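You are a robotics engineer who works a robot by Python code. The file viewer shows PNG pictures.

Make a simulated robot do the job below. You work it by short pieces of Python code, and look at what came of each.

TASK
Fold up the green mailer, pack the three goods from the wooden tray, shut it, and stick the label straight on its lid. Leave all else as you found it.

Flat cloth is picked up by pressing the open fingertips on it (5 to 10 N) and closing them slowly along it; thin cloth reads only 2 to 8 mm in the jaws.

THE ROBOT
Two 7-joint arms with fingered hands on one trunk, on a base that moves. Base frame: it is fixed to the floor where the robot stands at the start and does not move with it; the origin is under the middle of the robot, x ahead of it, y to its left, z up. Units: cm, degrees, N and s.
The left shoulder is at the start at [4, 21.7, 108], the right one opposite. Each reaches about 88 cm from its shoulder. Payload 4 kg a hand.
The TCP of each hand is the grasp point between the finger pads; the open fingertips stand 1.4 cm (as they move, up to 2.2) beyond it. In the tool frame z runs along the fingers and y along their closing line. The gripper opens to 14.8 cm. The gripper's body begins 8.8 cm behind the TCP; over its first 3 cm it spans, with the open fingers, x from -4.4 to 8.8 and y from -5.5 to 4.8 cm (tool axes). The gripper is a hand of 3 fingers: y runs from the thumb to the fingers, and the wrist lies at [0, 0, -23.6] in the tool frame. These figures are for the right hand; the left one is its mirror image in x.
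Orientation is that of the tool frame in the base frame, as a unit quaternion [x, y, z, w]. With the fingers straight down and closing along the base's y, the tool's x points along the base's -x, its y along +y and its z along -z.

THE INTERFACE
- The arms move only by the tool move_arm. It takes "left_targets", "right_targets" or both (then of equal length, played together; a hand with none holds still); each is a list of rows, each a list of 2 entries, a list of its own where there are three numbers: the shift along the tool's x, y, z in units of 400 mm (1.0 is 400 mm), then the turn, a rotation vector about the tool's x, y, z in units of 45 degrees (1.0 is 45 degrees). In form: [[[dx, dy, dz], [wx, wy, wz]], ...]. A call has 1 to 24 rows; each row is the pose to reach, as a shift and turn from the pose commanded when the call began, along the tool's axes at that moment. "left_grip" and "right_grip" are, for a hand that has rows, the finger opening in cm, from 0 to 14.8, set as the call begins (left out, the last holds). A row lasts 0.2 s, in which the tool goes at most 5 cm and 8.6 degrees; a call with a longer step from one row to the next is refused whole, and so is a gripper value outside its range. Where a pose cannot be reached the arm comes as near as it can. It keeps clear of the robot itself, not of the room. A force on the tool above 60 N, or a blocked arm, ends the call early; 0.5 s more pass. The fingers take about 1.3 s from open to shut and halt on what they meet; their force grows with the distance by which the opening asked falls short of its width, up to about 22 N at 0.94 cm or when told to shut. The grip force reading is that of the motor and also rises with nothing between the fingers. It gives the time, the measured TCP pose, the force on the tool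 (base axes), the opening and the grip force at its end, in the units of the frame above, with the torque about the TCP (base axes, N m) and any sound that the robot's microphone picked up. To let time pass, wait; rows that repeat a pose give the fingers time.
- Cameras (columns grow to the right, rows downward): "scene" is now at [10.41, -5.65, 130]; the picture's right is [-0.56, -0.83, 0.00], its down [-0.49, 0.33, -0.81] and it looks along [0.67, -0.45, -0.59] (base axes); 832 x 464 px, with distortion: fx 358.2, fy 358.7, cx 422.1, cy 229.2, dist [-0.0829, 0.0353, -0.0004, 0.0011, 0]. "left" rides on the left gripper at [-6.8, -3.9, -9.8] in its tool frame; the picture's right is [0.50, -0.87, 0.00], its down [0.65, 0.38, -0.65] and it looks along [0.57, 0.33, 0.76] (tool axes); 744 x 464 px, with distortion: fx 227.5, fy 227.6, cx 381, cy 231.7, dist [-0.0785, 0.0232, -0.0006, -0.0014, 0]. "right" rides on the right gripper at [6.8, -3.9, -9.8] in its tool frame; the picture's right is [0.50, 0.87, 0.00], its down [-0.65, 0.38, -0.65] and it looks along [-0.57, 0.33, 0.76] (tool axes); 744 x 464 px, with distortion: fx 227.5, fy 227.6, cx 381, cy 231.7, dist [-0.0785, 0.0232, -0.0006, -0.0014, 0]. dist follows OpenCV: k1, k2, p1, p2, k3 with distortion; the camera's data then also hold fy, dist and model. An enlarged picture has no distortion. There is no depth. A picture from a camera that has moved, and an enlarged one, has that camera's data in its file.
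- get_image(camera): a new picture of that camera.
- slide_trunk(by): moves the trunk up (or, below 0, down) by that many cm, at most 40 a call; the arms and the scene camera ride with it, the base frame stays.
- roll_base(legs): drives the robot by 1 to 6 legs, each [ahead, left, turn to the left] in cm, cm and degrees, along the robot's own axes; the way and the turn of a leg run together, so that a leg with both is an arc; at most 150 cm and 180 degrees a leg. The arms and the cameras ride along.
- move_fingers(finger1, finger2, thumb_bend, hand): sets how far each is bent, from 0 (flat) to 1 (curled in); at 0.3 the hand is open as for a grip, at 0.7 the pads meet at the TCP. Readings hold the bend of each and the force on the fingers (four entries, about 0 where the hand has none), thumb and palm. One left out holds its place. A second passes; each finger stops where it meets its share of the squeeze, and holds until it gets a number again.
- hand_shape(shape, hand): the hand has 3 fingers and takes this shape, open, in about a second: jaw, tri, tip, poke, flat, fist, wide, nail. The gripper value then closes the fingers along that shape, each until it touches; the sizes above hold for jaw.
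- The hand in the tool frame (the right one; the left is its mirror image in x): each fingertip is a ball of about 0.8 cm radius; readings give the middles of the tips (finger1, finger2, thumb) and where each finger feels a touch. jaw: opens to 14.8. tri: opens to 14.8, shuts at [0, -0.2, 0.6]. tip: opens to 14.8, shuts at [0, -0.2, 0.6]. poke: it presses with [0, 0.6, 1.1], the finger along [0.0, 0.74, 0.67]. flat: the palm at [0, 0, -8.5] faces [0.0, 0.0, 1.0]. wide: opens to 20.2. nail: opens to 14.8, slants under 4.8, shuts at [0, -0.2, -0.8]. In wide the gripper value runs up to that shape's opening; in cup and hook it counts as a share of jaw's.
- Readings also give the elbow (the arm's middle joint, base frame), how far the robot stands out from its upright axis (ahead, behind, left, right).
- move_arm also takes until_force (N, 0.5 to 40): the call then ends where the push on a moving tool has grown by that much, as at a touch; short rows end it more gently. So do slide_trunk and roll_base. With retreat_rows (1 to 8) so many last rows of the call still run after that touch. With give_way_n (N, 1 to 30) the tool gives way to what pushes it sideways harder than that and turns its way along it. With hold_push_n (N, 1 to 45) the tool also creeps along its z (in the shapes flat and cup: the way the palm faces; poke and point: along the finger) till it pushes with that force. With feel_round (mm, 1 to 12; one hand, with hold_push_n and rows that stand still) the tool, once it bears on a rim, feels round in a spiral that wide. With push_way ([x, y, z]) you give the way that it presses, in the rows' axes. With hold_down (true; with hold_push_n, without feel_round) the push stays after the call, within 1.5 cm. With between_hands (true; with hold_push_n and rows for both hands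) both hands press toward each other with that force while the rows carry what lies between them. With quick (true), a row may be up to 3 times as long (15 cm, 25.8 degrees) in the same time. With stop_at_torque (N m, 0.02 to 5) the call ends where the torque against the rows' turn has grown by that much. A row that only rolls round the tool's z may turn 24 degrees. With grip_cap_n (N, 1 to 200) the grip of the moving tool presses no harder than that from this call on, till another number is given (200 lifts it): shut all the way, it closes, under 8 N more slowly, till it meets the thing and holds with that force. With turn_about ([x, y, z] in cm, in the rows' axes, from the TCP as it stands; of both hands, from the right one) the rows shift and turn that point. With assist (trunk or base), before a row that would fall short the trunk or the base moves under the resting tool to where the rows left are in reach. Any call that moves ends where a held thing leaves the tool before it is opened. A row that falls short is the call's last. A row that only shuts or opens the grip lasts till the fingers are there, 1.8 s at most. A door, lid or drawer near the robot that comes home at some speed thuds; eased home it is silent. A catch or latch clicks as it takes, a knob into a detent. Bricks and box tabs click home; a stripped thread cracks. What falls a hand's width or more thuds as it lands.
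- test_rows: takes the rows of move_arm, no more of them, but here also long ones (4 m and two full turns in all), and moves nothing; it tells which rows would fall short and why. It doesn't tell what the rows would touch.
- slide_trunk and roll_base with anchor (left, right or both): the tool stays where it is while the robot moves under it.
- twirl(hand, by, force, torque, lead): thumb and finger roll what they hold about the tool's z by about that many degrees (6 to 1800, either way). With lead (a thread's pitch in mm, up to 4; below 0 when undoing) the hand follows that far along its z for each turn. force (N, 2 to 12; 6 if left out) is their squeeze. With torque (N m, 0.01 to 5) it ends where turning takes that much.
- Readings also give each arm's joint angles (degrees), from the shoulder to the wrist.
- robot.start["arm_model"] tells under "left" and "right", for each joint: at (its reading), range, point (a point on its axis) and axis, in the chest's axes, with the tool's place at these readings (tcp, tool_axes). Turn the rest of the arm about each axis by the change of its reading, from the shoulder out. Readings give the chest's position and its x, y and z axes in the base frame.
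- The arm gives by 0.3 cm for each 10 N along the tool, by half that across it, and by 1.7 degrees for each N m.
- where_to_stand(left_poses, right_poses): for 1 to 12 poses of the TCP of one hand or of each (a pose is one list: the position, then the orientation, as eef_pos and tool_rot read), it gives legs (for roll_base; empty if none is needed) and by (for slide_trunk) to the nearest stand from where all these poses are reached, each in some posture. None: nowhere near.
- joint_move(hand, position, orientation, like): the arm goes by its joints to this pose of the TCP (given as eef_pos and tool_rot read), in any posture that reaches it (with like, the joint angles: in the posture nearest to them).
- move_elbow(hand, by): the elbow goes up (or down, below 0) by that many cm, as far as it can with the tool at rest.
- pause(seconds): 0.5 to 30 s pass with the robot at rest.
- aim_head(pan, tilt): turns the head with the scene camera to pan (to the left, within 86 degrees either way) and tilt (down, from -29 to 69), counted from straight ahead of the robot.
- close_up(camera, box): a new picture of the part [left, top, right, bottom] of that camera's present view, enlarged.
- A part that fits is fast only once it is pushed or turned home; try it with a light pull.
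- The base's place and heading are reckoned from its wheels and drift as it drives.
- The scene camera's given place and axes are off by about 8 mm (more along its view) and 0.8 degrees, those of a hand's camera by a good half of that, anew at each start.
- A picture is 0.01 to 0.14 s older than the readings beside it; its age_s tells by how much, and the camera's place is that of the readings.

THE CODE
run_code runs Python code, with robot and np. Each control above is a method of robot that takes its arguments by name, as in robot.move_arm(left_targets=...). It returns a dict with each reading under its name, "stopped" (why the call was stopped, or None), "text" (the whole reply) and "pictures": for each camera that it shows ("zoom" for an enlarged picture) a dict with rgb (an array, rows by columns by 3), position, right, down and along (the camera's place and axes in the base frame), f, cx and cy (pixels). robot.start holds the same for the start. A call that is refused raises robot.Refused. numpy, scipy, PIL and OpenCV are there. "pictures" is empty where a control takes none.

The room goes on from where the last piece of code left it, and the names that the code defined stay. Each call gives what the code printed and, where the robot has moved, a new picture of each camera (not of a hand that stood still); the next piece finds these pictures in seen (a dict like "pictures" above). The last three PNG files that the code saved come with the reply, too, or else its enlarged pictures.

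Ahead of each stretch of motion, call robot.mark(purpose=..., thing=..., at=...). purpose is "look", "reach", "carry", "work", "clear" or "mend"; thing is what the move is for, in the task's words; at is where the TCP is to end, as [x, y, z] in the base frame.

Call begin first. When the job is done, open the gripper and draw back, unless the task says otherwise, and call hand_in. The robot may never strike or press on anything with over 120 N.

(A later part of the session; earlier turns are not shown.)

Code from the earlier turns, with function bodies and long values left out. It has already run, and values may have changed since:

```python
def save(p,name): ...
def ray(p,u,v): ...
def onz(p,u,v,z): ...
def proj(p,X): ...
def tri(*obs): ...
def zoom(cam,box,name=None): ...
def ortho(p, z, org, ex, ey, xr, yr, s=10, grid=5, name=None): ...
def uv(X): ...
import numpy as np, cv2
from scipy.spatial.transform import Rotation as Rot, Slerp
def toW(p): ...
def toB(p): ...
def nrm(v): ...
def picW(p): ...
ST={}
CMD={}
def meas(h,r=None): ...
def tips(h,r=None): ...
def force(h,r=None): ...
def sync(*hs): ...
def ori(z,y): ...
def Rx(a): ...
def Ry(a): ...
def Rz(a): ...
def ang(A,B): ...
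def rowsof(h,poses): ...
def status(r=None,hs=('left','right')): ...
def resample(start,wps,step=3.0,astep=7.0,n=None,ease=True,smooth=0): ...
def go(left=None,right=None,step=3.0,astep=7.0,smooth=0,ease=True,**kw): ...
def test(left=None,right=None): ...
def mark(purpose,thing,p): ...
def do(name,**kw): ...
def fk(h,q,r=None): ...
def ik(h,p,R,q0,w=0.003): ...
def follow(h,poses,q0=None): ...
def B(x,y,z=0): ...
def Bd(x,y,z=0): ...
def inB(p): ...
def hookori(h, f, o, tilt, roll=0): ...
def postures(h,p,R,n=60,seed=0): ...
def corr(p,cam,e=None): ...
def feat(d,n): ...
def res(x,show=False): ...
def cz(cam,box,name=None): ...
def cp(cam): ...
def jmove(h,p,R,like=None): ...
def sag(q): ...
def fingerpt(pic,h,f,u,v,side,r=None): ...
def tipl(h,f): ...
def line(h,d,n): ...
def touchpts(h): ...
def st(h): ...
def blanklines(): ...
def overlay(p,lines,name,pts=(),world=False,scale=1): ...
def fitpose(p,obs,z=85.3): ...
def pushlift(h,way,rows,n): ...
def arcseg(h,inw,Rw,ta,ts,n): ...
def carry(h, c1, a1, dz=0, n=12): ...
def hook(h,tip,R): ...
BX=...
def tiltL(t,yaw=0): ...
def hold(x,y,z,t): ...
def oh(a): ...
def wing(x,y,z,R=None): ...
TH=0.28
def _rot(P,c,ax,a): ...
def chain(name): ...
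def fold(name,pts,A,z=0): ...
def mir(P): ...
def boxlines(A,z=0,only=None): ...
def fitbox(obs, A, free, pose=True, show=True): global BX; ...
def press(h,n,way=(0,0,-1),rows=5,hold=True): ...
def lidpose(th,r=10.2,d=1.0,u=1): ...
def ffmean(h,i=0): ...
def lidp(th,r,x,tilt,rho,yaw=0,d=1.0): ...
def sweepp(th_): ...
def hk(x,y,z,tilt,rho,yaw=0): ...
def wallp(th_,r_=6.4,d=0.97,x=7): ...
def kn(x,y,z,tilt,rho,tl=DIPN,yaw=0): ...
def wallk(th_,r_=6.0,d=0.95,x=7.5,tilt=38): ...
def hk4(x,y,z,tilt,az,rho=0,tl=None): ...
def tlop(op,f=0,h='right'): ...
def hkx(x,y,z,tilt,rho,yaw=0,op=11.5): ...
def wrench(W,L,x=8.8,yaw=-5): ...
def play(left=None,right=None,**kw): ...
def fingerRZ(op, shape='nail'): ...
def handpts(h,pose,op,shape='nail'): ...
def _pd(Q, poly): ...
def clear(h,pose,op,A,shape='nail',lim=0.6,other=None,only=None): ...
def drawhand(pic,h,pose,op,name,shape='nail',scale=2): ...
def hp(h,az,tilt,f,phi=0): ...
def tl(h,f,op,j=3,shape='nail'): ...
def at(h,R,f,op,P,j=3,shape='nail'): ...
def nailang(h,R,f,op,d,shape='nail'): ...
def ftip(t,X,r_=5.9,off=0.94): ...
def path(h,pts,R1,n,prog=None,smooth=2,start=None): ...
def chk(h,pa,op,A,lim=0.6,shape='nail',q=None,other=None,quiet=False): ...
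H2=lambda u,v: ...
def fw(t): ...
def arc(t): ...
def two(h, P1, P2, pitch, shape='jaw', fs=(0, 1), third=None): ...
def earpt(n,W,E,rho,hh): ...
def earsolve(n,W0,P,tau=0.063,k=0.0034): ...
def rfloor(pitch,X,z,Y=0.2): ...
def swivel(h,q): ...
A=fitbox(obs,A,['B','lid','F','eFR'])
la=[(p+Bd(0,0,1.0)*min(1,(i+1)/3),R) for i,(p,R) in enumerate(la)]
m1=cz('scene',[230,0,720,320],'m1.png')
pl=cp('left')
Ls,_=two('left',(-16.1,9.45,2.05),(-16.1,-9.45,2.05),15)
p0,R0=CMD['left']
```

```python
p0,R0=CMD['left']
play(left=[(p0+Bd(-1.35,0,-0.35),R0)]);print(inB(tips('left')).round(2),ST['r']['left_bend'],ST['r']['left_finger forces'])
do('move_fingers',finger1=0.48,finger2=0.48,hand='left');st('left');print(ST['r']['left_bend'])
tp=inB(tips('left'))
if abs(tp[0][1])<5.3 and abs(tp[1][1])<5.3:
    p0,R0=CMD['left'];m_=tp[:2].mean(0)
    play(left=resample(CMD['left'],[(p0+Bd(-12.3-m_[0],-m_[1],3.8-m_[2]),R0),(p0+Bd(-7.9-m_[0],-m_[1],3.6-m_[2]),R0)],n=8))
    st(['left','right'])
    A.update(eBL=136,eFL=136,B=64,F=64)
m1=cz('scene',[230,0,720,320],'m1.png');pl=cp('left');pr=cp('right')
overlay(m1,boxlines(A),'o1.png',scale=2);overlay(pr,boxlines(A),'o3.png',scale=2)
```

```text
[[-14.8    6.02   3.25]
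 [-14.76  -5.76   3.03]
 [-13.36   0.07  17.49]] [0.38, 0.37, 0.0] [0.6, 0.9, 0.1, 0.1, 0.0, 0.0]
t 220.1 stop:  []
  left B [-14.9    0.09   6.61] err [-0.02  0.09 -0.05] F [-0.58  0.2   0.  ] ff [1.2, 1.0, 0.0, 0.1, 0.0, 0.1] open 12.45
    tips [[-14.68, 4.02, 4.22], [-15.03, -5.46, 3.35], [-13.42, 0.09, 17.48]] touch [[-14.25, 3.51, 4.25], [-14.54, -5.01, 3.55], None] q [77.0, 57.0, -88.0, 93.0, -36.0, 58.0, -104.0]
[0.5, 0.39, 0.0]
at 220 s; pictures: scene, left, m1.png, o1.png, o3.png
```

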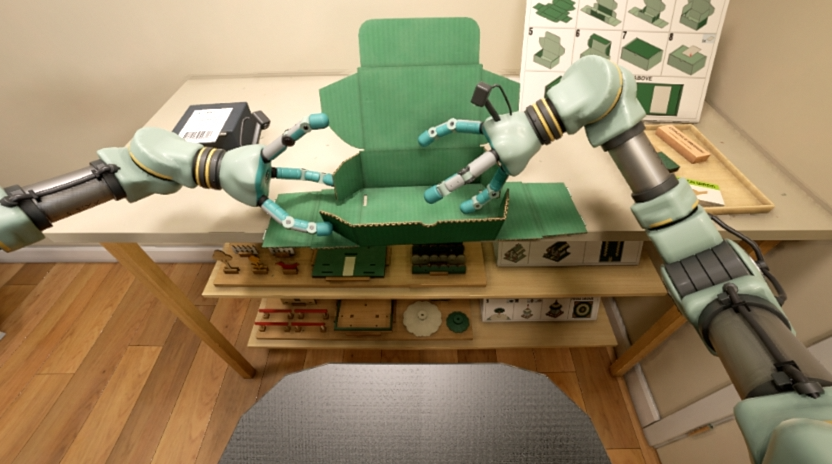

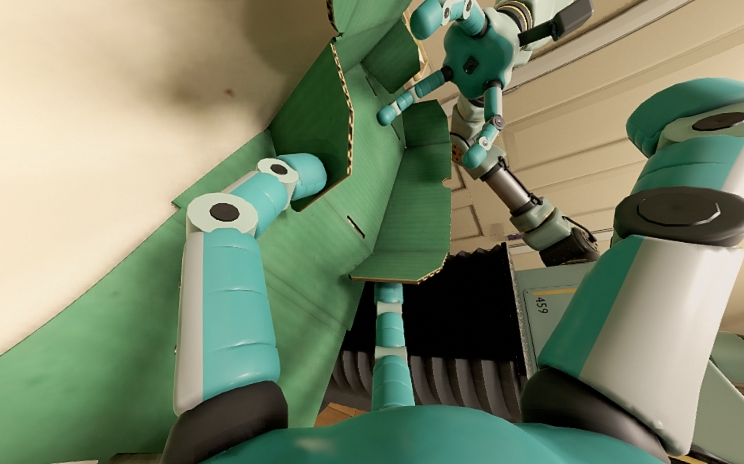

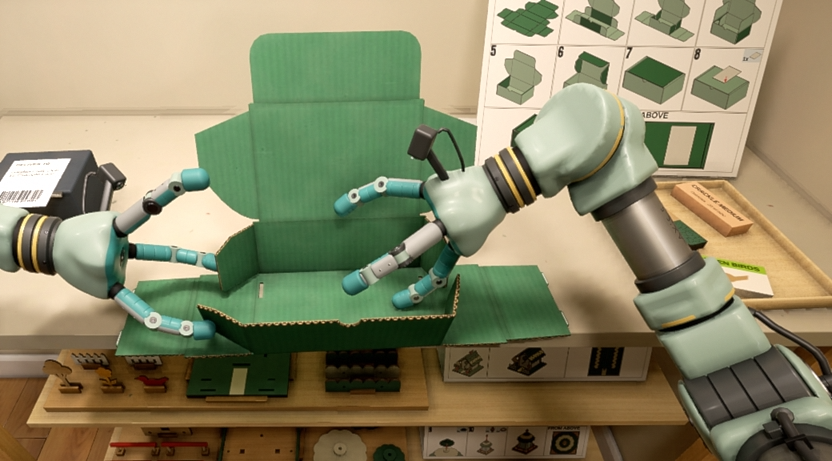

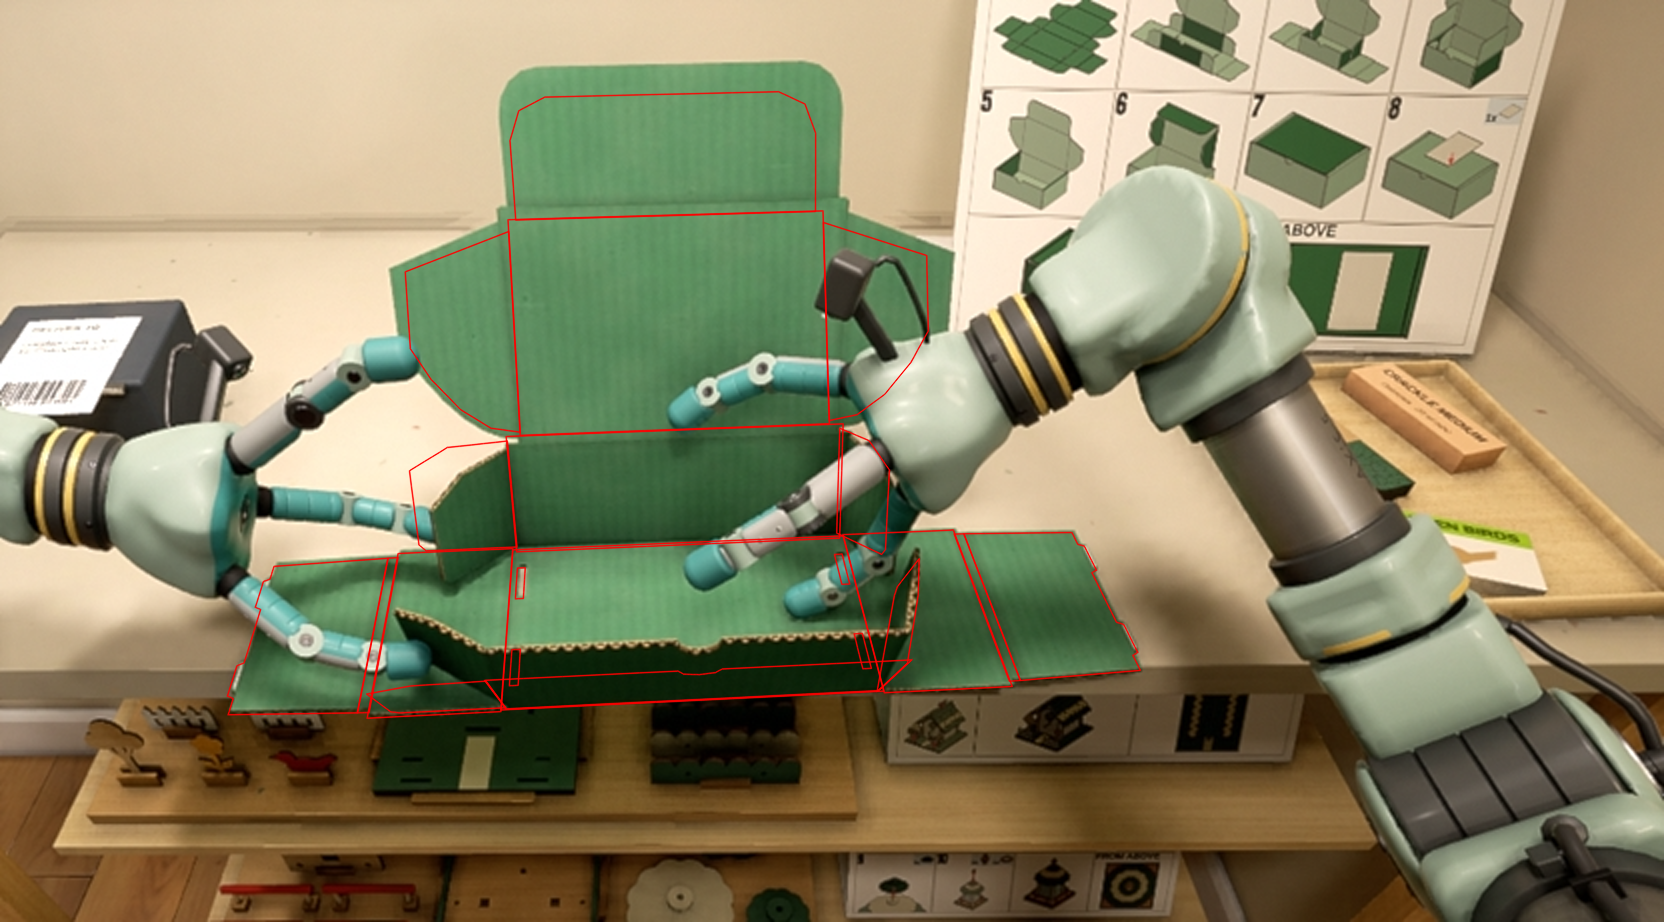

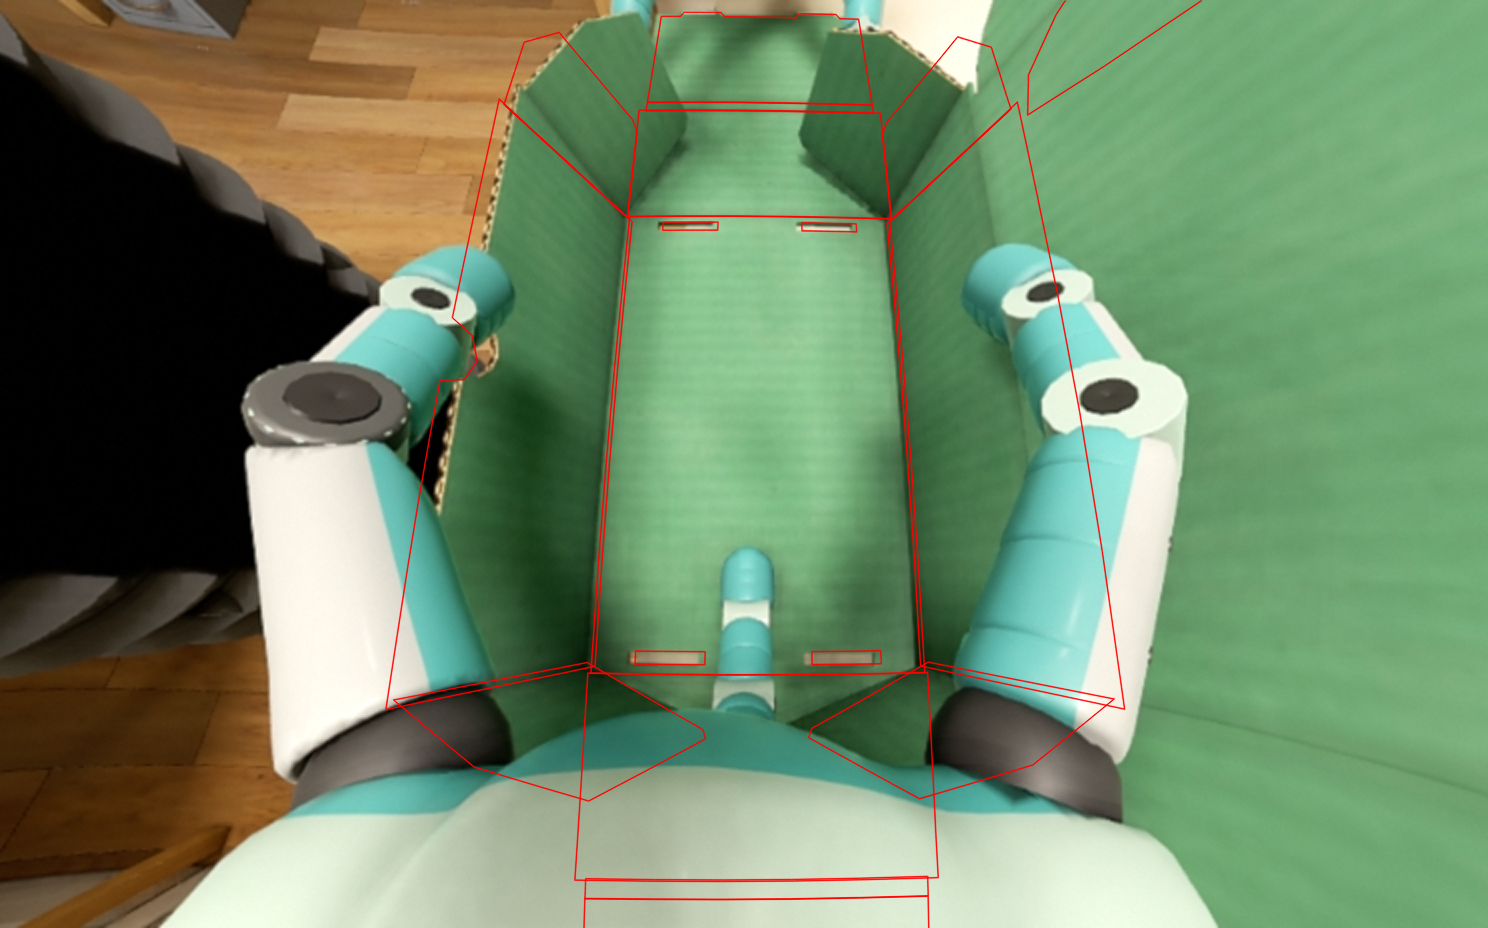

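```python
tp=inB(tips('left'));p0,R0=CMD['left'];m_=tp[:2].mean(0)
play(left=resample(CMD['left'],[(p0+Bd(-13.2-m_[0],-m_[1],3.9-m_[2]),R0),(p0+Bd(-7.9-m_[0],-m_[1],3.8-m_[2]),R0)],n=8))
st(['left','right'])
A.update(eBL=136,eFL=136,B=64,F=64)
m1=cz('scene',[230,0,720,320],'m1.png');pl=cp('left');pr=cp('right')
overlay(m1,boxlines(A),'o1.png',scale=2);overlay(pr,boxlines(A),'o3.png',scale=2)
```

```text
t 222.0 stop:  []
  left B [-7.94  0.75  6.73] err [-0.02  0.03  0.06] F [-1.18  0.81  0.3 ] ff [0.8, 0.9, 0.0, 0.0, 0.0, 0.0] open 12.2
    tips [[-7.7, 4.45, 4.51], [-7.92, -4.58, 3.53], [-6.46, 0.74, 17.6]] touch [[-6.72, 4.68, 4.52], [-7.06, -5.14, 3.56], None] q [78.0, 49.0, -89.0, 94.0, -35.0, 47.0, -96.0]
  right B [ 3.02 -0.32  7.09] err [-0.59 -0.02  0.79] F [-3.08 -2.02 22.9 ] ff [0.0, 22.2, 0.0, 0.0, 0.1, 0.0] open 12.92
    tips [[0.45, 5.95, 9.83], [6.73, -0.26, 0.92], [0.44, -6.61, 9.72]] touch [None, [6.34, -0.26, 0.02], None] q [57.0, 27.0, -35.0, 92.0, -116.0, 104.0, -135.0]
at 222 s; pictures: scene, left, m1.png, o1.png, o3.png
```

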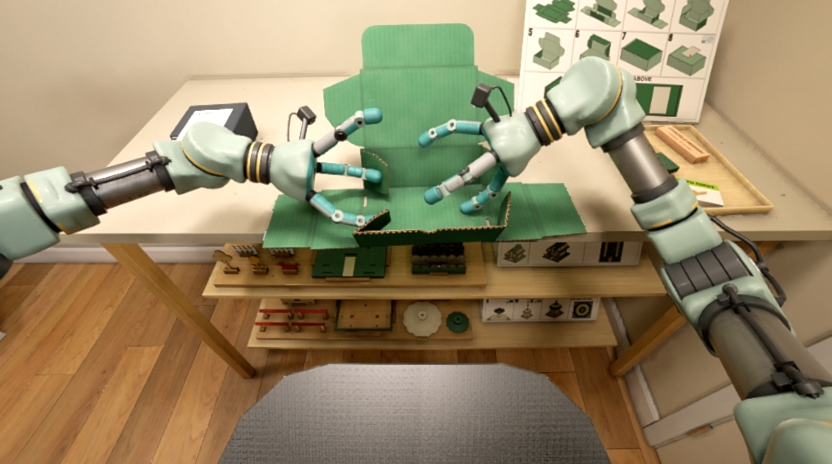

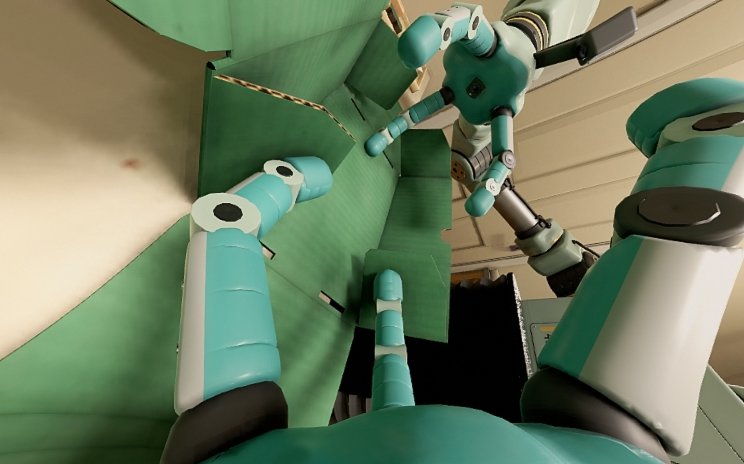

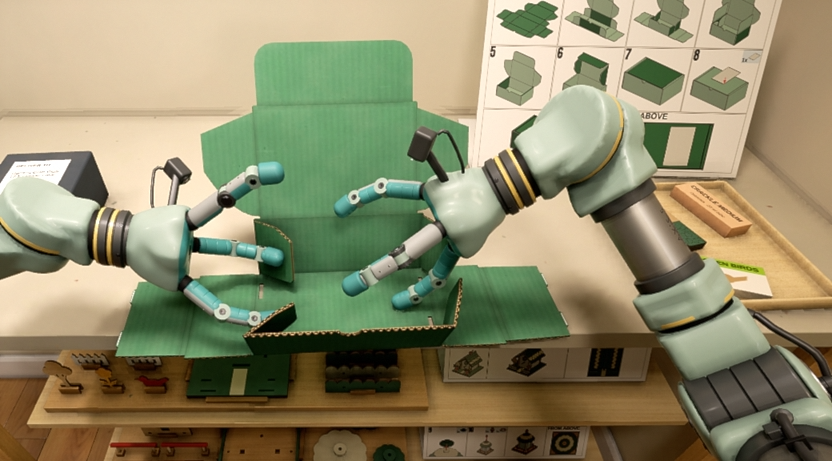

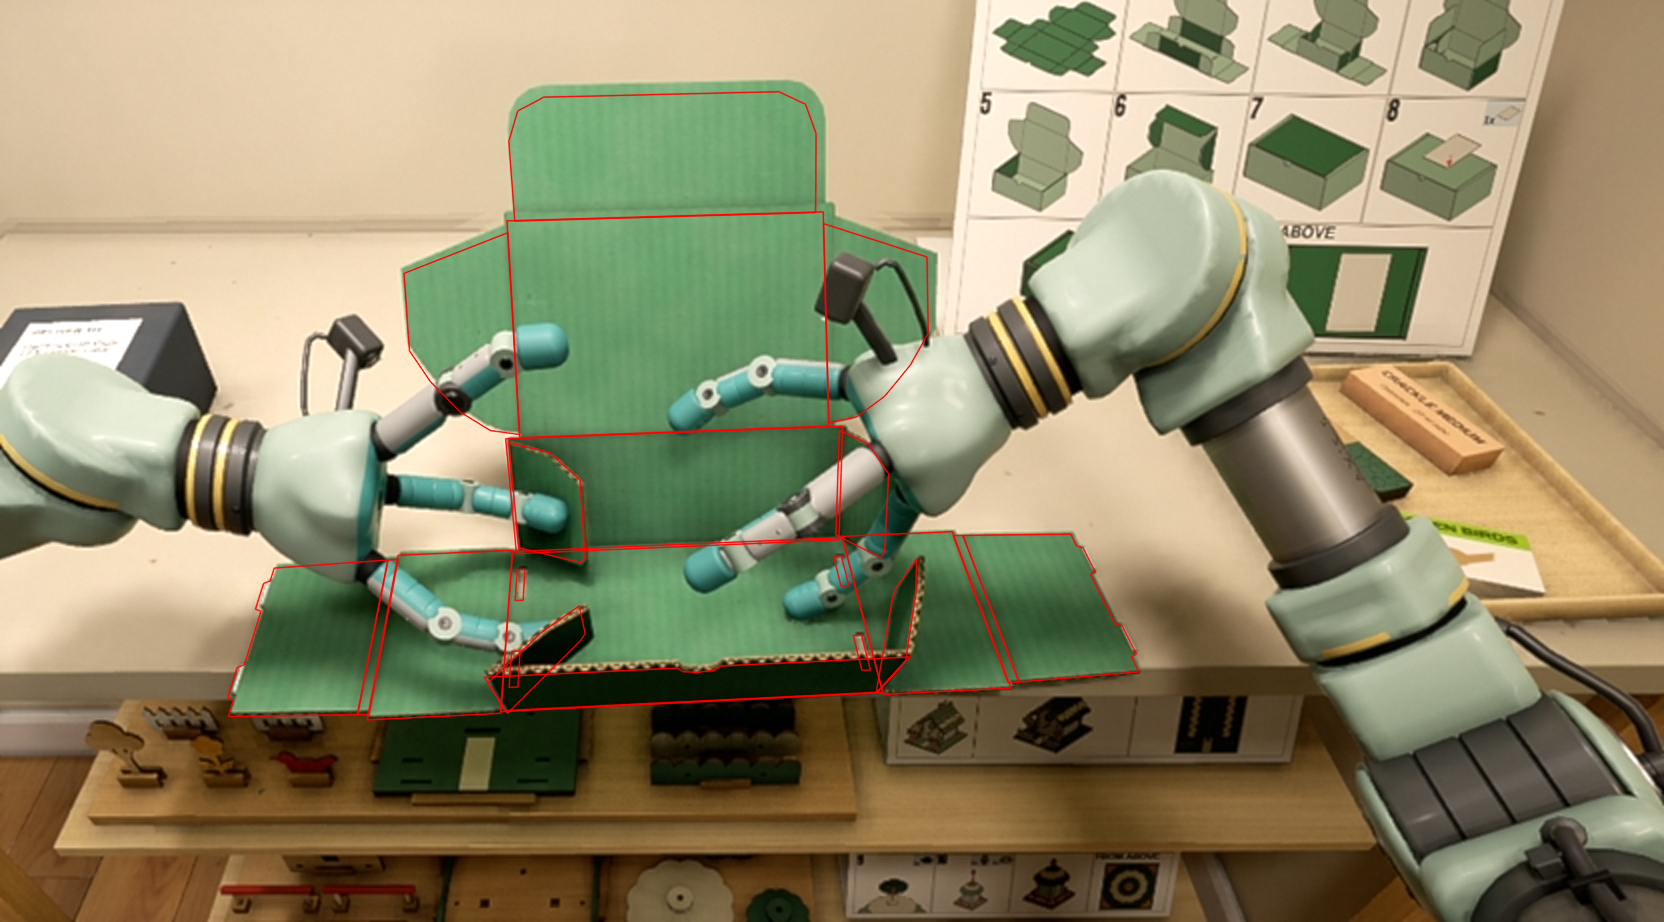

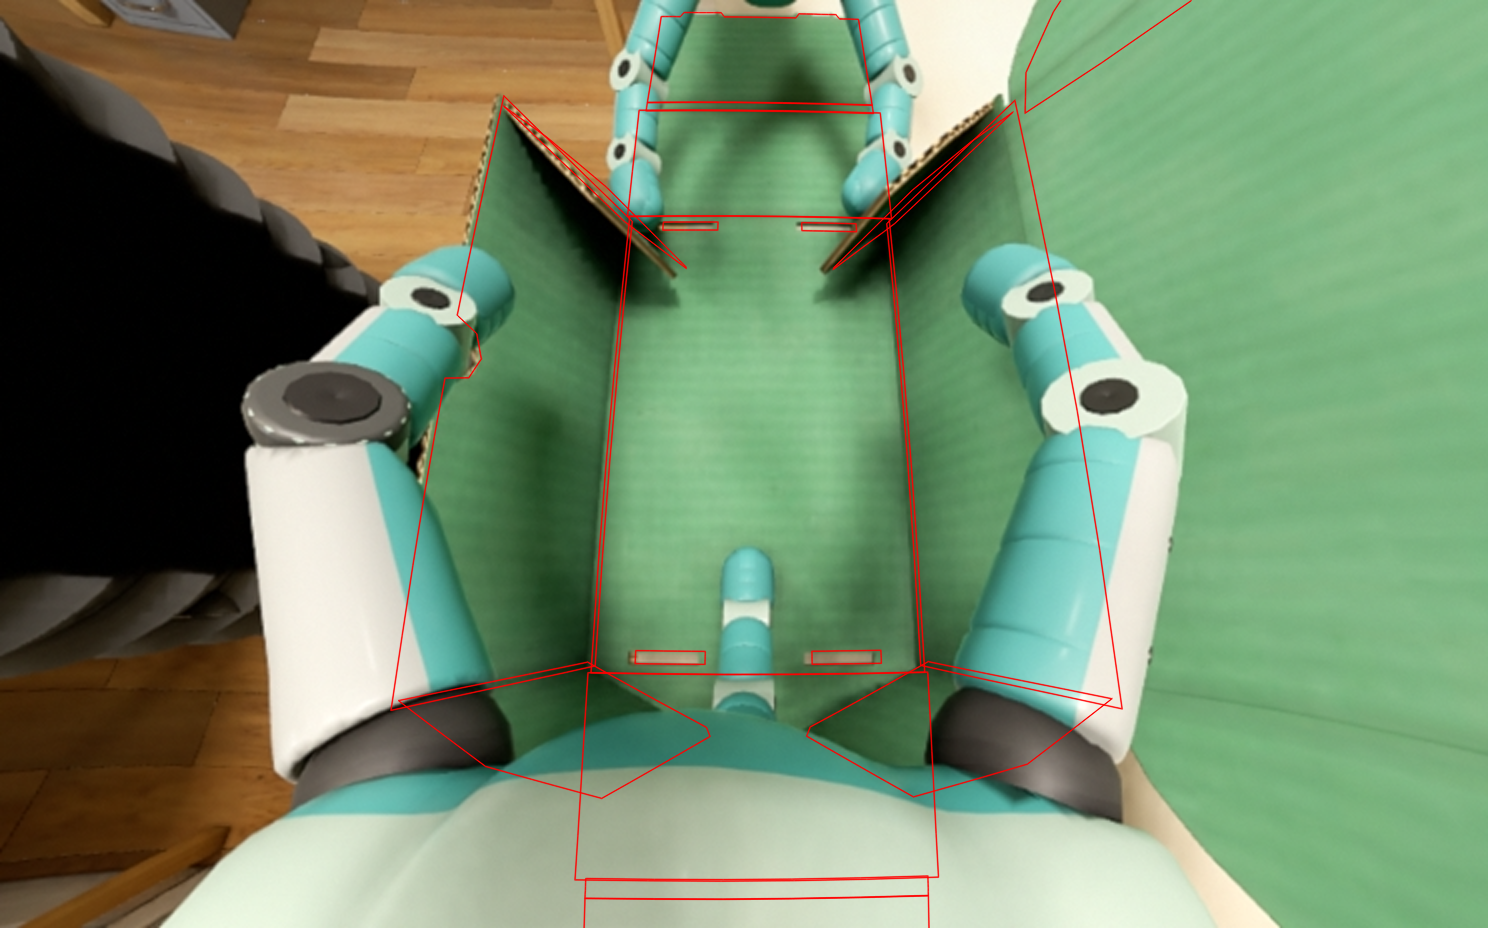

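```python
z1=cz('scene',[235,190,335,260],'z1.png');z2=cz('scene',[530,175,630,245],'z2.png')
def edgepts(p,us,v0,v1):
    g=p['rgb'].astype(float).mean(2);o=[]
    for u in us:
        c=g[v0:v1,u-3:u+4].mean(1);d=c[3:]-c[:-3];i=np.argmin(d[:]);o.append((u,v0+i+1.5))
    return o
print(z1['rgb'].shape)
overlay(z1,boxlines(A)+[[tuple(inB([u,28.5,84.95])) for u in(-40,40)]],'z1.png');overlay(z2,boxlines(A)+[[tuple(inB([u,28.5,84.95])) for u in(-40,40)]],'z2.png')
```

```text
(461, 832, 3)
at 222 s; pictures: z1.png, z2.png
```

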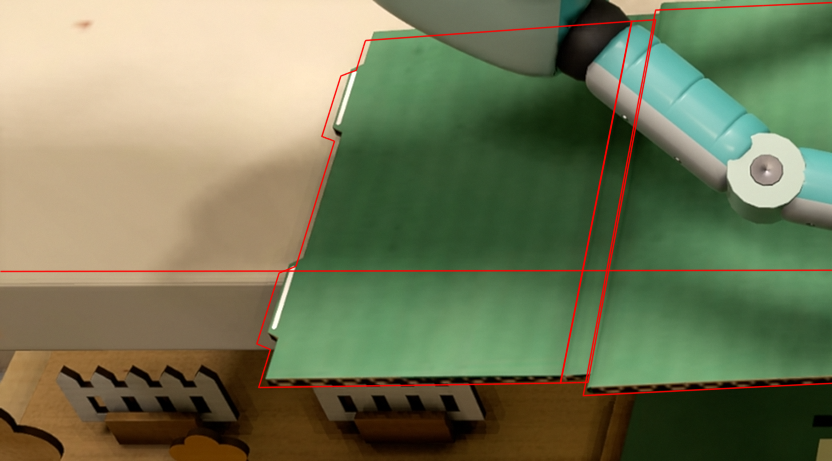

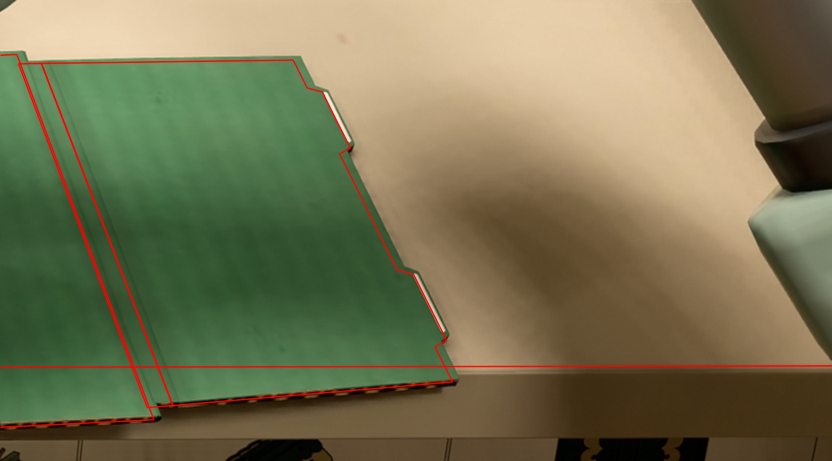

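```python
BX['c']=BX['c']+Bd(0.15,0.1,0)
A.update(eBL=76,eFL=76,B=66,F=65)
def sidecfg(S,phi,psi,A0,a=None):
    AA=dict(A0);a=min(psi/2,55) if a is None else a
    AA.update({'s'+S:phi,'a'+S:a,'b'+S:psi-a})
    E=max(76,90+2.4*(phi-90)) if phi>84 else (76 if phi<58 else 76+(phi-58)*14/32)
    AA['eB'+S]=AA['eF'+S]=E;return AA
def pframe(S,AA):
    sx=-1 if S=='L' else 1
    F=fold('b'+S,[(sx*18.85,0,-TH/2),(sx*19.85,0,-TH/2),(sx*18.85,0,-1-TH/2)],AA);return F[0],F[1]-F[0],F[2]-F[0]
def mind(h,pose,op,AA,only,shape='jaw'):
    c=clear(h,pose,op,AA,shape,50,only=only);c={k:v for k,v in c.items() if k.split('>')[1] in only};k=min(c,key=lambda k:c[k][0]);return c[k][0],k,c[k]
def touch(h,pose,op,AA,n,only,shape='jaw',start=7,gap=0.0):
    t=start
    for _ in range(40):
        d=mind(h,(pose[0]+Bd(*n)*t,pose[1]),op,AA,only,shape)
        if d[0]-gap<0.03 or t<-3: break
        t-=max(d[0]-gap,0.03)
    return (pose[0]+Bd(*n)*t,pose[1]),round(t,1),d
OPR=5.8
O1=hp('left',180,70,1);O3=hp('left',-90,45,0,180);print(ang(O1,O3));sl=Slerp([0,1],Rot.from_matrix([O1,O3]))
keys=[(0,0,0,1,5.7,-4.8),(7,8,0,1,5.7,-4.8),(20,10,0,1,5.6,-4.6),(35,11,0.02,1,5.4,-4.0),(50,11,0.08,1,4.8,-3.0),(64,11,0.18,1,3.9,-1.8),(76,11,0.3,1,2.8,-0.6),(85,11,0.44,1,2.0,0.3),(90,11,0.58,2,5.2,-1.2),(93,13,0.72,2,5.0,-0.5),(96,18,0.86,2,4.8,0),(98,30,1,2,4.6,0.3),(98,48,1,2,4.6,0.4),(97,66,1,2,4.6,0.4),(95,84,1,2,4.6,0.4),(92,102,1,2,4.6,0.4),(90,118,1,2,4.4,0.4)]
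RP=[];q=follow('left',resample(CMD['left'],[at('left',O1,1,OPR,(-28,-4.8,-1.3),shape='jaw')]))[0]
for phi,psi,s_,f,al,Y in keys:
    AA=sidecfg('L',phi,psi,A);o,d,n=pframe('L',AA);R_=sl(s_).as_matrix()
    P_,t,dd=touch('left',at('left',R_,f,OPR,o+al*d+0.94*n+[0,Y,0],shape='jaw'),OPR,AA,n,['sL','aL','bL'])
    q,e=follow('left',[P_],q);RP.append(P_)
    c=clear('left',P_,OPR,AA,'jaw',0.7,other=('right',meas('right'),13));c.pop(dd[1],None)
    print(phi,psi,t,dd[1:],'tips',np.round([inB(P_[0]+P_[1]@tl('left',k,OPR,3,'jaw')) for k in(0,1,2)],1).tolist(),q.round(),round(e,1),c)
```

```text
76.03533706014242
0 0 7 ('f1>bL', (-0.78, 'mid', 'out')) tips [[-22.7, -1.6, -2.9], [-24.6, -4.8, -8.1], [-22.7, -8.0, -2.9]] [  45.   62.  -60.   89.  -57.   72. -171.] 0.0 {'f1>table': (-0.95, 'mid'), 'palm>table': (-0.73, ''), 'wrist>table': (-0.22, '')}
7 8 6.6 ('f1>bL', (0.02, 'mid', 'out')) tips [[-24.4, -1.6, 0.2], [-26.3, -4.8, -5.0], [-24.4, -8.0, 0.2]] [  48.   65.  -59.   90.  -56.   75. -170.] 0.0 {'f1>table': (-0.2, 'tip')}
20 10 5.6 ('f1>bL', (-0.0, 'dist', 'out')) tips [[-24.6, -1.4, 5.0], [-26.5, -4.6, -0.2], [-24.6, -7.8, 5.0]] [  52.   67.  -58.   93.  -57.   76. -164.] 0.0 {}
35 11 4.8 ('f1>bL', (0.02, 'tip', 'out')) tips [[-23.3, -0.8, 9.6], [-25.3, -4.0, 4.4], [-23.2, -7.2, 9.5]] [  58.   67.  -57.   97.  -59.   75. -155.] 0.0 {'f3>bL': (0.48, 'tip', 'out')}
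50 11 4.2 ('f3>bL', (0.02, 'tip', 'out')) tips [[-20.8, 0.2, 12.9], [-22.8, -3.0, 7.7], [-20.3, -6.2, 12.7]] [  64.   65.  -57.  102.  -65.   70. -141.] 0.0 {'f1>bL': (0.5, 'tip', 'out')}
64 11 4.3 ('f3>bL', (0.01, 'tip', 'out')) tips [[-18.1, 1.4, 14.6], [-20.4, -1.8, 9.5], [-17.1, -4.9, 14.1]] [  70.   63.  -59.  108.  -76.   64. -123.] 0.0 {}
76 11 4.2 ('f3>bL', (0.0, 'tip', 'out')) tips [[-15.6, 2.6, 15.1], [-18.0, -0.6, 10.2], [-14.0, -3.5, 14.2]] [  76.   60.  -63.  113.  -92.   63. -104.] 0.0 {}
85 11 4.5 ('f3>bL', (0.0, 'tip', 'out')) tips [[-14.0, 3.6, 15.2], [-16.7, 0.3, 10.4], [-11.8, -2.3, 13.7]] [  82.   55.  -66.  119. -112.   68.  -87.] 0.0 {}
90 11 0.0 ('f3>bL', (-0.0, 'dist', 'out')) tips [[-13.4, 4.3, 15.2], [-16.2, 0.9, 10.6], [-10.7, -1.2, 13.1]] [  87.   51.  -71.  123. -128.   77.  -76.] 0.0 {}
93 13 0.2 ('f3>bL', (0.0, 'dist', 'out')) tips [[-13.1, 4.5, 15.6], [-16.1, 1.0, 11.3], [-10.1, -0.5, 13.0]] [  94.   46.  -77.  125. -140.   89.  -68.] 0.0 {}
96 18 0.5 ('f3>bL', (-0.0, 'dist', 'out')) tips [[-12.4, 4.5, 16.1], [-15.6, 0.8, 11.9], [-9.2, -0.0, 12.8]] [ 101.   38.  -85.  126. -150.  102.  -63.] 0.0 {}
98 30 0.5 ('f3>bL', (-0.0, 'dist', 'out')) tips [[-11.1, 4.2, 16.2], [-14.3, 0.3, 12.3], [-7.9, 0.3, 12.3]] [ 107.   29.  -94.  125. -157.  114.  -58.] 0.0 {}
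98 48 0.1 ('f3>bL', (0.0, 'dist', 'out')) tips [[-9.5, 4.3, 15.1], [-12.7, 0.4, 11.2], [-6.3, 0.4, 11.2]] [ 106.   26.  -95.  124. -158.  114.  -56.] 0.0 {}
97 66 0.0 ('f3>bL', (-0.0, 'tip', 'out')) tips [[-8.6, 4.3, 13.8], [-11.8, 0.4, 9.9], [-5.4, 0.4, 9.9]] [ 105.   25.  -96.  123. -160.  114.  -55.] 0.0 {}
95 84 0.0 ('f3>bL', (-0.0, 'tip', 'out')) tips [[-8.4, 4.3, 12.6], [-11.6, 0.4, 8.6], [-5.2, 0.4, 8.6]] [ 103.   24.  -97.  124. -162.  114.  -54.] 0.0 {}
92 102 -0.0 ('f3>bL', (-0.0, 'tip', 'out')) tips [[-8.6, 4.3, 11.3], [-11.8, 0.4, 7.4], [-5.4, 0.4, 7.4]] [ 102.   24.  -98.  124. -163.  113.  -53.] 0.0 {'f2>sL': (0.27, 'tip', 'out'), 'f2>aL': (0.27, 'tip', 'out')}
90 118 1.7 ('f2>sL', (0.02, 'tip', 'out')) tips [[-8.4, 4.3, 11.8], [-11.6, 0.4, 7.9], [-5.2, 0.4, 7.9]] [ 103.   24.  -98.  124. -162.  113.  -53.] 0.0 {'f2>aL': (0.05, 'tip', 'out'), 'f2>bL': (0.36, 'tip', 'in')}
at 222 s; pictures: none, as the robot has not moved
```

```python
OPR=6.4
def Oside(h,pitch,s_,ry=0,tilt=45):
    az=180 if h=='left' else 0
    a_=hp(h,az,90-pitch,1);b_=hp(h,-90,tilt,0,180)
    return Rot.from_rotvec(Bd(0,1)*np.radians(ry)).as_matrix()@Slerp([0,1],Rot.from_matrix([a_,b_]))(s_).as_matrix()
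# phi psi pitch s ry finger along Y
keys=[(0,0,20,0,0,1,5.7,-4.8),(7,8,20,0,0,1,5.7,-4.8),(19,10,18,0,0,1,5.6,-4.6),(33,11,14,0,0,1,5.4,-4.0),(47,11,10,0,0,1,5.1,-3.0),(61,11,5,0,0,1,4.7,-1.8),(74,11,0,0,0,1,4.2,-0.8),(85,10,-3,0,0,1,3.2,0),(90,6,-4,0.02,0,1,1.2,0.3),(90,6,-4,0.1,0,1,-0.6,0.5),
(90,10,-4,0.22,0,2,5.0,-2.4),(91,11,-4,0.34,0,2,5.0,-2.0),(92,12,-4,0.46,0,2,5.0,-1.6),(93,13,-4,0.58,0,2,5.0,-1.1),(94,15,-4,0.7,0,2,4.9,-0.6),(96,19,-4,0.82,-2,2,4.8,-0.2),(98,28,-4,0.93,-5,2,4.7,0.2),
(98,42,-4,1,-9,2,4.6,0.4),(97,58,-4,1,-12,2,4.6,0.4),(96,74,-4,1,-12,2,4.6,0.4),(94,90,-4,1,-10,2,4.6,0.4),(92,105,-4,1,-6,2,4.6,0.4),(90,120,-4,1,-2,2,4.6,0.4),(88,132,-4,1,0,2,4.8,0.4)]
def sideplan(h,S,keys,q,other=None,Of=Oside):
    RP=[]
    for phi,psi,pt,s_,ry,f,al,Y in keys:
        AA=sidecfg(S,phi,psi,A);o,d,n=pframe(S,AA);R_=Of(h,pt,s_,ry)
        P_,t,dd=touch(h,at(h,R_,f,OPR,o+al*d+0.94*n+[0,Y,0],shape='jaw'),OPR,AA,n,['b'+S] if psi>80 else ['s'+S,'a'+S,'b'+S],start=1.2 if psi<80 else 0.3)
        q,e=follow(h,[P_],q);RP.append(P_)
        c=clear(h,P_,OPR,AA,'jaw',0.7,other=other);c.pop(dd[1],None)
        print(phi,psi,t,dd[1:],np.round([inB(P_[0]+P_[1]@tl(h,k,OPR,3,'jaw')) for k in(0,1,2)],1).tolist(),q.round().astype(int).tolist(),round(e,1),c)
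    return RP
pre=at('left',Oside('left',20,0),1,OPR,(-28.3,-4.8,-1.35),shape='jaw')
q=follow('left',resample(CMD['left'],[pre]))[0]
RP=sideplan('left','L',keys,q,other=('right',meas('right'),13))
```

```text
0 0 0.0 ('f2>bL', (-0.0, 'tip', 'out')) [[-22.5, -1.3, 4.6], [-24.6, -4.8, -1.1], [-22.5, -8.3, 4.6]] [59, 67, -69, 95, -51, 69, -164] 0.0 {}
7 8 0.0 ('f2>bL', (-0.0, 'tip', 'out')) [[-22.5, -1.3, 7.1], [-24.5, -4.8, 1.4], [-22.5, -8.3, 7.1]] [62, 68, -68, 97, -52, 70, -161] 0.0 {}
19 10 0.0 ('f2>bL', (0.0, 'tip', 'out')) [[-21.9, -1.1, 10.1], [-23.7, -4.6, 4.4], [-21.9, -8.1, 10.1]] [64, 68, -67, 98, -50, 70, -158] 0.0 {}
33 11 0.0 ('f2>bL', (-0.0, 'tip', 'out')) [[-20.6, -0.5, 13.2], [-22.1, -4.0, 7.3], [-20.6, -7.5, 13.2]] [64, 66, -65, 98, -47, 69, -157] 0.0 {}
47 11 0.0 ('f2>bL', (-0.0, 'tip', 'out')) [[-18.7, 0.5, 15.5], [-19.8, -3.0, 9.6], [-18.7, -6.5, 15.5]] [65, 63, -63, 97, -45, 67, -155] 0.0 {}
61 11 0.0 ('f2>bL', (-0.0, 'tip', 'out')) [[-16.5, 1.7, 17.0], [-17.0, -1.8, 11.1], [-16.5, -5.3, 17.0]] [64, 59, -62, 96, -41, 64, -155] 0.0 {}
74 11 0.0 ('f2>bL', (-0.0, 'tip', 'out')) [[-14.3, 2.7, 17.7], [-14.3, -0.8, 11.7], [-14.3, -4.3, 17.7]] [62, 55, -60, 95, -38, 62, -157] 0.0 {}
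85 10 0.0 ('f2>bL', (0.0, 'tip', 'out')) [[-12.5, 3.5, 17.1], [-12.1, 0.0, 11.1], [-12.5, -3.5, 17.1]] [59, 52, -59, 93, -36, 60, -159] 0.0 {}
90 6 0.0 ('f2>bL', (0.0, 'tip', 'out')) [[-12.0, 3.7, 15.2], [-11.6, 0.3, 9.2], [-11.8, -3.2, 15.1]] [58, 51, -59, 93, -37, 58, -160] 0.0 {'f2>aL': (0.58, 'tip', 'out')}
90 6 0.1 ('f3>bL', (-0.0, 'tip', 'out')) [[-11.9, 3.8, 13.4], [-11.9, 0.5, 7.4], [-11.2, -3.1, 13.3]] [59, 54, -63, 98, -40, 49, -154] 0.0 {'f2>sL': (0.11, 'tip', 'out'), 'f2>aL': (0.11, 'tip', 'out'), 'f1>bL': (0.67, 'tip', 'out'), 'f2>bL': (0.24, 'tip', 'out')}
90 10 0.0 ('f3>bL', (0.0, 'tip', 'out')) [[-12.3, 4.4, 13.4], [-12.9, 1.1, 7.3], [-10.9, -2.4, 12.9]] [68, 58, -71, 105, -50, 37, -137] 0.0 {}
91 11 0.0 ('f3>bL', (-0.0, 'tip', 'out')) [[-12.6, 4.5, 13.8], [-13.8, 1.3, 7.8], [-10.5, -2.0, 12.9]] [82, 60, -84, 113, -70, 29, -109] 0.0 {}
92 12 0.0 ('f3>bL', (0.0, 'tip', 'out')) [[-12.9, 4.6, 14.3], [-14.6, 1.4, 8.5], [-10.2, -1.6, 12.9]] [88, 60, -85, 119, -104, 37, -78] 0.0 {}
93 13 0.0 ('f3>bL', (0.0, 'tip', 'out')) [[-13.0, 4.8, 14.9], [-15.2, 1.4, 9.3], [-9.9, -1.1, 12.9]] [93, 56, -86, 124, -124, 52, -63] 0.0 {}
94 15 0.0 ('f3>bL', (-0.0, 'dist', 'out')) [[-12.9, 4.8, 15.4], [-15.6, 1.3, 10.1], [-9.5, -0.6, 12.8]] [100, 51, -90, 127, -136, 68, -56] 0.0 {}
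96 19 0.2 ('f3>bL', (-0.0, 'dist', 'out')) [[-12.5, 4.8, 15.8], [-15.5, 1.0, 10.8], [-8.9, -0.2, 12.6]] [105, 44, -95, 128, -145, 81, -50] 0.0 {}
98 28 0.2 ('f3>bL', (-0.0, 'dist', 'out')) [[-11.6, 4.7, 15.8], [-14.6, 0.7, 11.0], [-7.8, 0.2, 12.2]] [110, 36, -99, 128, -149, 92, -46] 0.0 {}
98 42 0.0 ('f3>bL', (-0.0, 'dist', 'out')) [[-10.7, 4.6, 15.1], [-13.5, 0.4, 10.3], [-6.6, 0.4, 11.4]] [110, 31, -101, 127, -152, 97, -42] 0.0 {}
97 58 0.0 ('f3>bL', (0.0, 'tip', 'out')) [[-10.1, 4.6, 13.9], [-12.6, 0.4, 9.0], [-5.8, 0.4, 10.5]] [107, 32, -100, 127, -155, 96, -39] 0.0 {}
96 74 0.0 ('f3>bL', (0.0, 'tip', 'out')) [[-9.5, 4.6, 12.8], [-12.0, 0.4, 7.9], [-5.3, 0.4, 9.4]] [106, 31, -101, 127, -156, 96, -38] 0.0 {}
94 90 0.0 ('f3>bL', (0.0, 'tip', 'out')) [[-9.3, 4.6, 11.8], [-12.0, 0.4, 7.0], [-5.2, 0.4, 8.2]] [106, 29, -103, 127, -158, 97, -38] 0.0 {}
92 105 0.0 ('f3>bL', (0.0, 'tip', 'out')) [[-9.3, 4.6, 11.0], [-12.3, 0.4, 6.4], [-5.4, 0.4, 7.1]] [107, 27, -105, 126, -158, 99, -39] 0.0 {}
90 120 0.0 ('f3>bL', (0.0, 'tip', 'out')) [[-9.5, 4.6, 10.2], [-12.8, 0.4, 5.9], [-5.9, 0.4, 6.1]] [108, 25, -108, 125, -158, 101, -41] 0.0 {}
88 132 0.0 ('f3>bL', (0.0, 'tip', 'out')) [[-9.8, 4.6, 9.5], [-13.2, 0.4, 5.2], [-6.3, 0.4, 5.2]] [108, 24, -109, 125, -159, 102, -41] 0.0 {}
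at 222 s; pictures: none, as the robot has not moved
```

```python
p0,R0=CMD['left']
la1=path('left',[p0+Bd(-7.5,-0.3,0.2)],R0,4,smooth=0)
la2=path('left',[B(-21,-2.5,6.6),pre[0]+Bd(-0.3,0,2.8),pre[0]],pre[1],10,prog=(0,0.8),smooth=1,start=la1[-1])
chk('left',la2,OPR,A,lim=0.7,shape='jaw',q=follow('left',la1)[0])
mark('reach','green mailer: left side wall',pre[0])
play(left=la1)
play(left=la2,lg=OPR)
st(['left','right']);print(ST['r']['left_fingertips'],ST['r']['left_bend'])
m1=cz('scene',[230,0,720,320],'m1.png');pl=cp('left');pr=cp('right')
overlay(m1,boxlines(A),'o1.png',scale=2);overlay(pl,boxlines(A),'o2.png',scale=2);overlay(pr,boxlines(A),'o3.png',scale=2)
```

```text
left end q [  58.   69.  -68.   91.  -51.   76. -171.] worst 0.0 elbow [-55.  -2. 100.]
!! ['stopped in row 4 (left hand): the held thing left the tool; the commanded pose is now the measured one']
t 226.8 stop:  []
  left B [-27.6   -4.81   2.47] err [-0.1  -0.01 -0.14] F [-1.02 -0.03 -0.6 ] ff [0.0, 0.0, 0.1, 0.1, 0.1, 0.0] open 6.46
    tips [[-26.41, -1.22, 4.19], [-28.4, -4.77, -1.44], [-26.38, -8.18, 4.13]] touch [None, None, None] q [60.0, 70.0, -72.0, 91.0, -49.0, 75.0, -173.0]
  right B [ 2.89 -0.37  7.01] err [-0.57  0.03  0.71] F [-2.7  -2.18 21.7 ] ff [0.1, 22.1, 0.1, 0.0, 0.1, 0.0] open 13.0
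    tips [[0.3, 5.9, 9.74], [6.63, -0.31, 0.86], [0.3, -6.67, 9.62]] touch [None, [6.24, -0.32, 0.01], None] q [57.0, 27.0, -35.0, 92.0, -116.0, 104.0, -135.0]
[[-3.54, 2.09, 0.55], [3.4, 2.01, 0.57], [-0.02, -3.91, 0.56]] [0.52, 0.53, 0.53]
at 227 s; pictures: scene, left, o1.png, o2.png, o3.png
```

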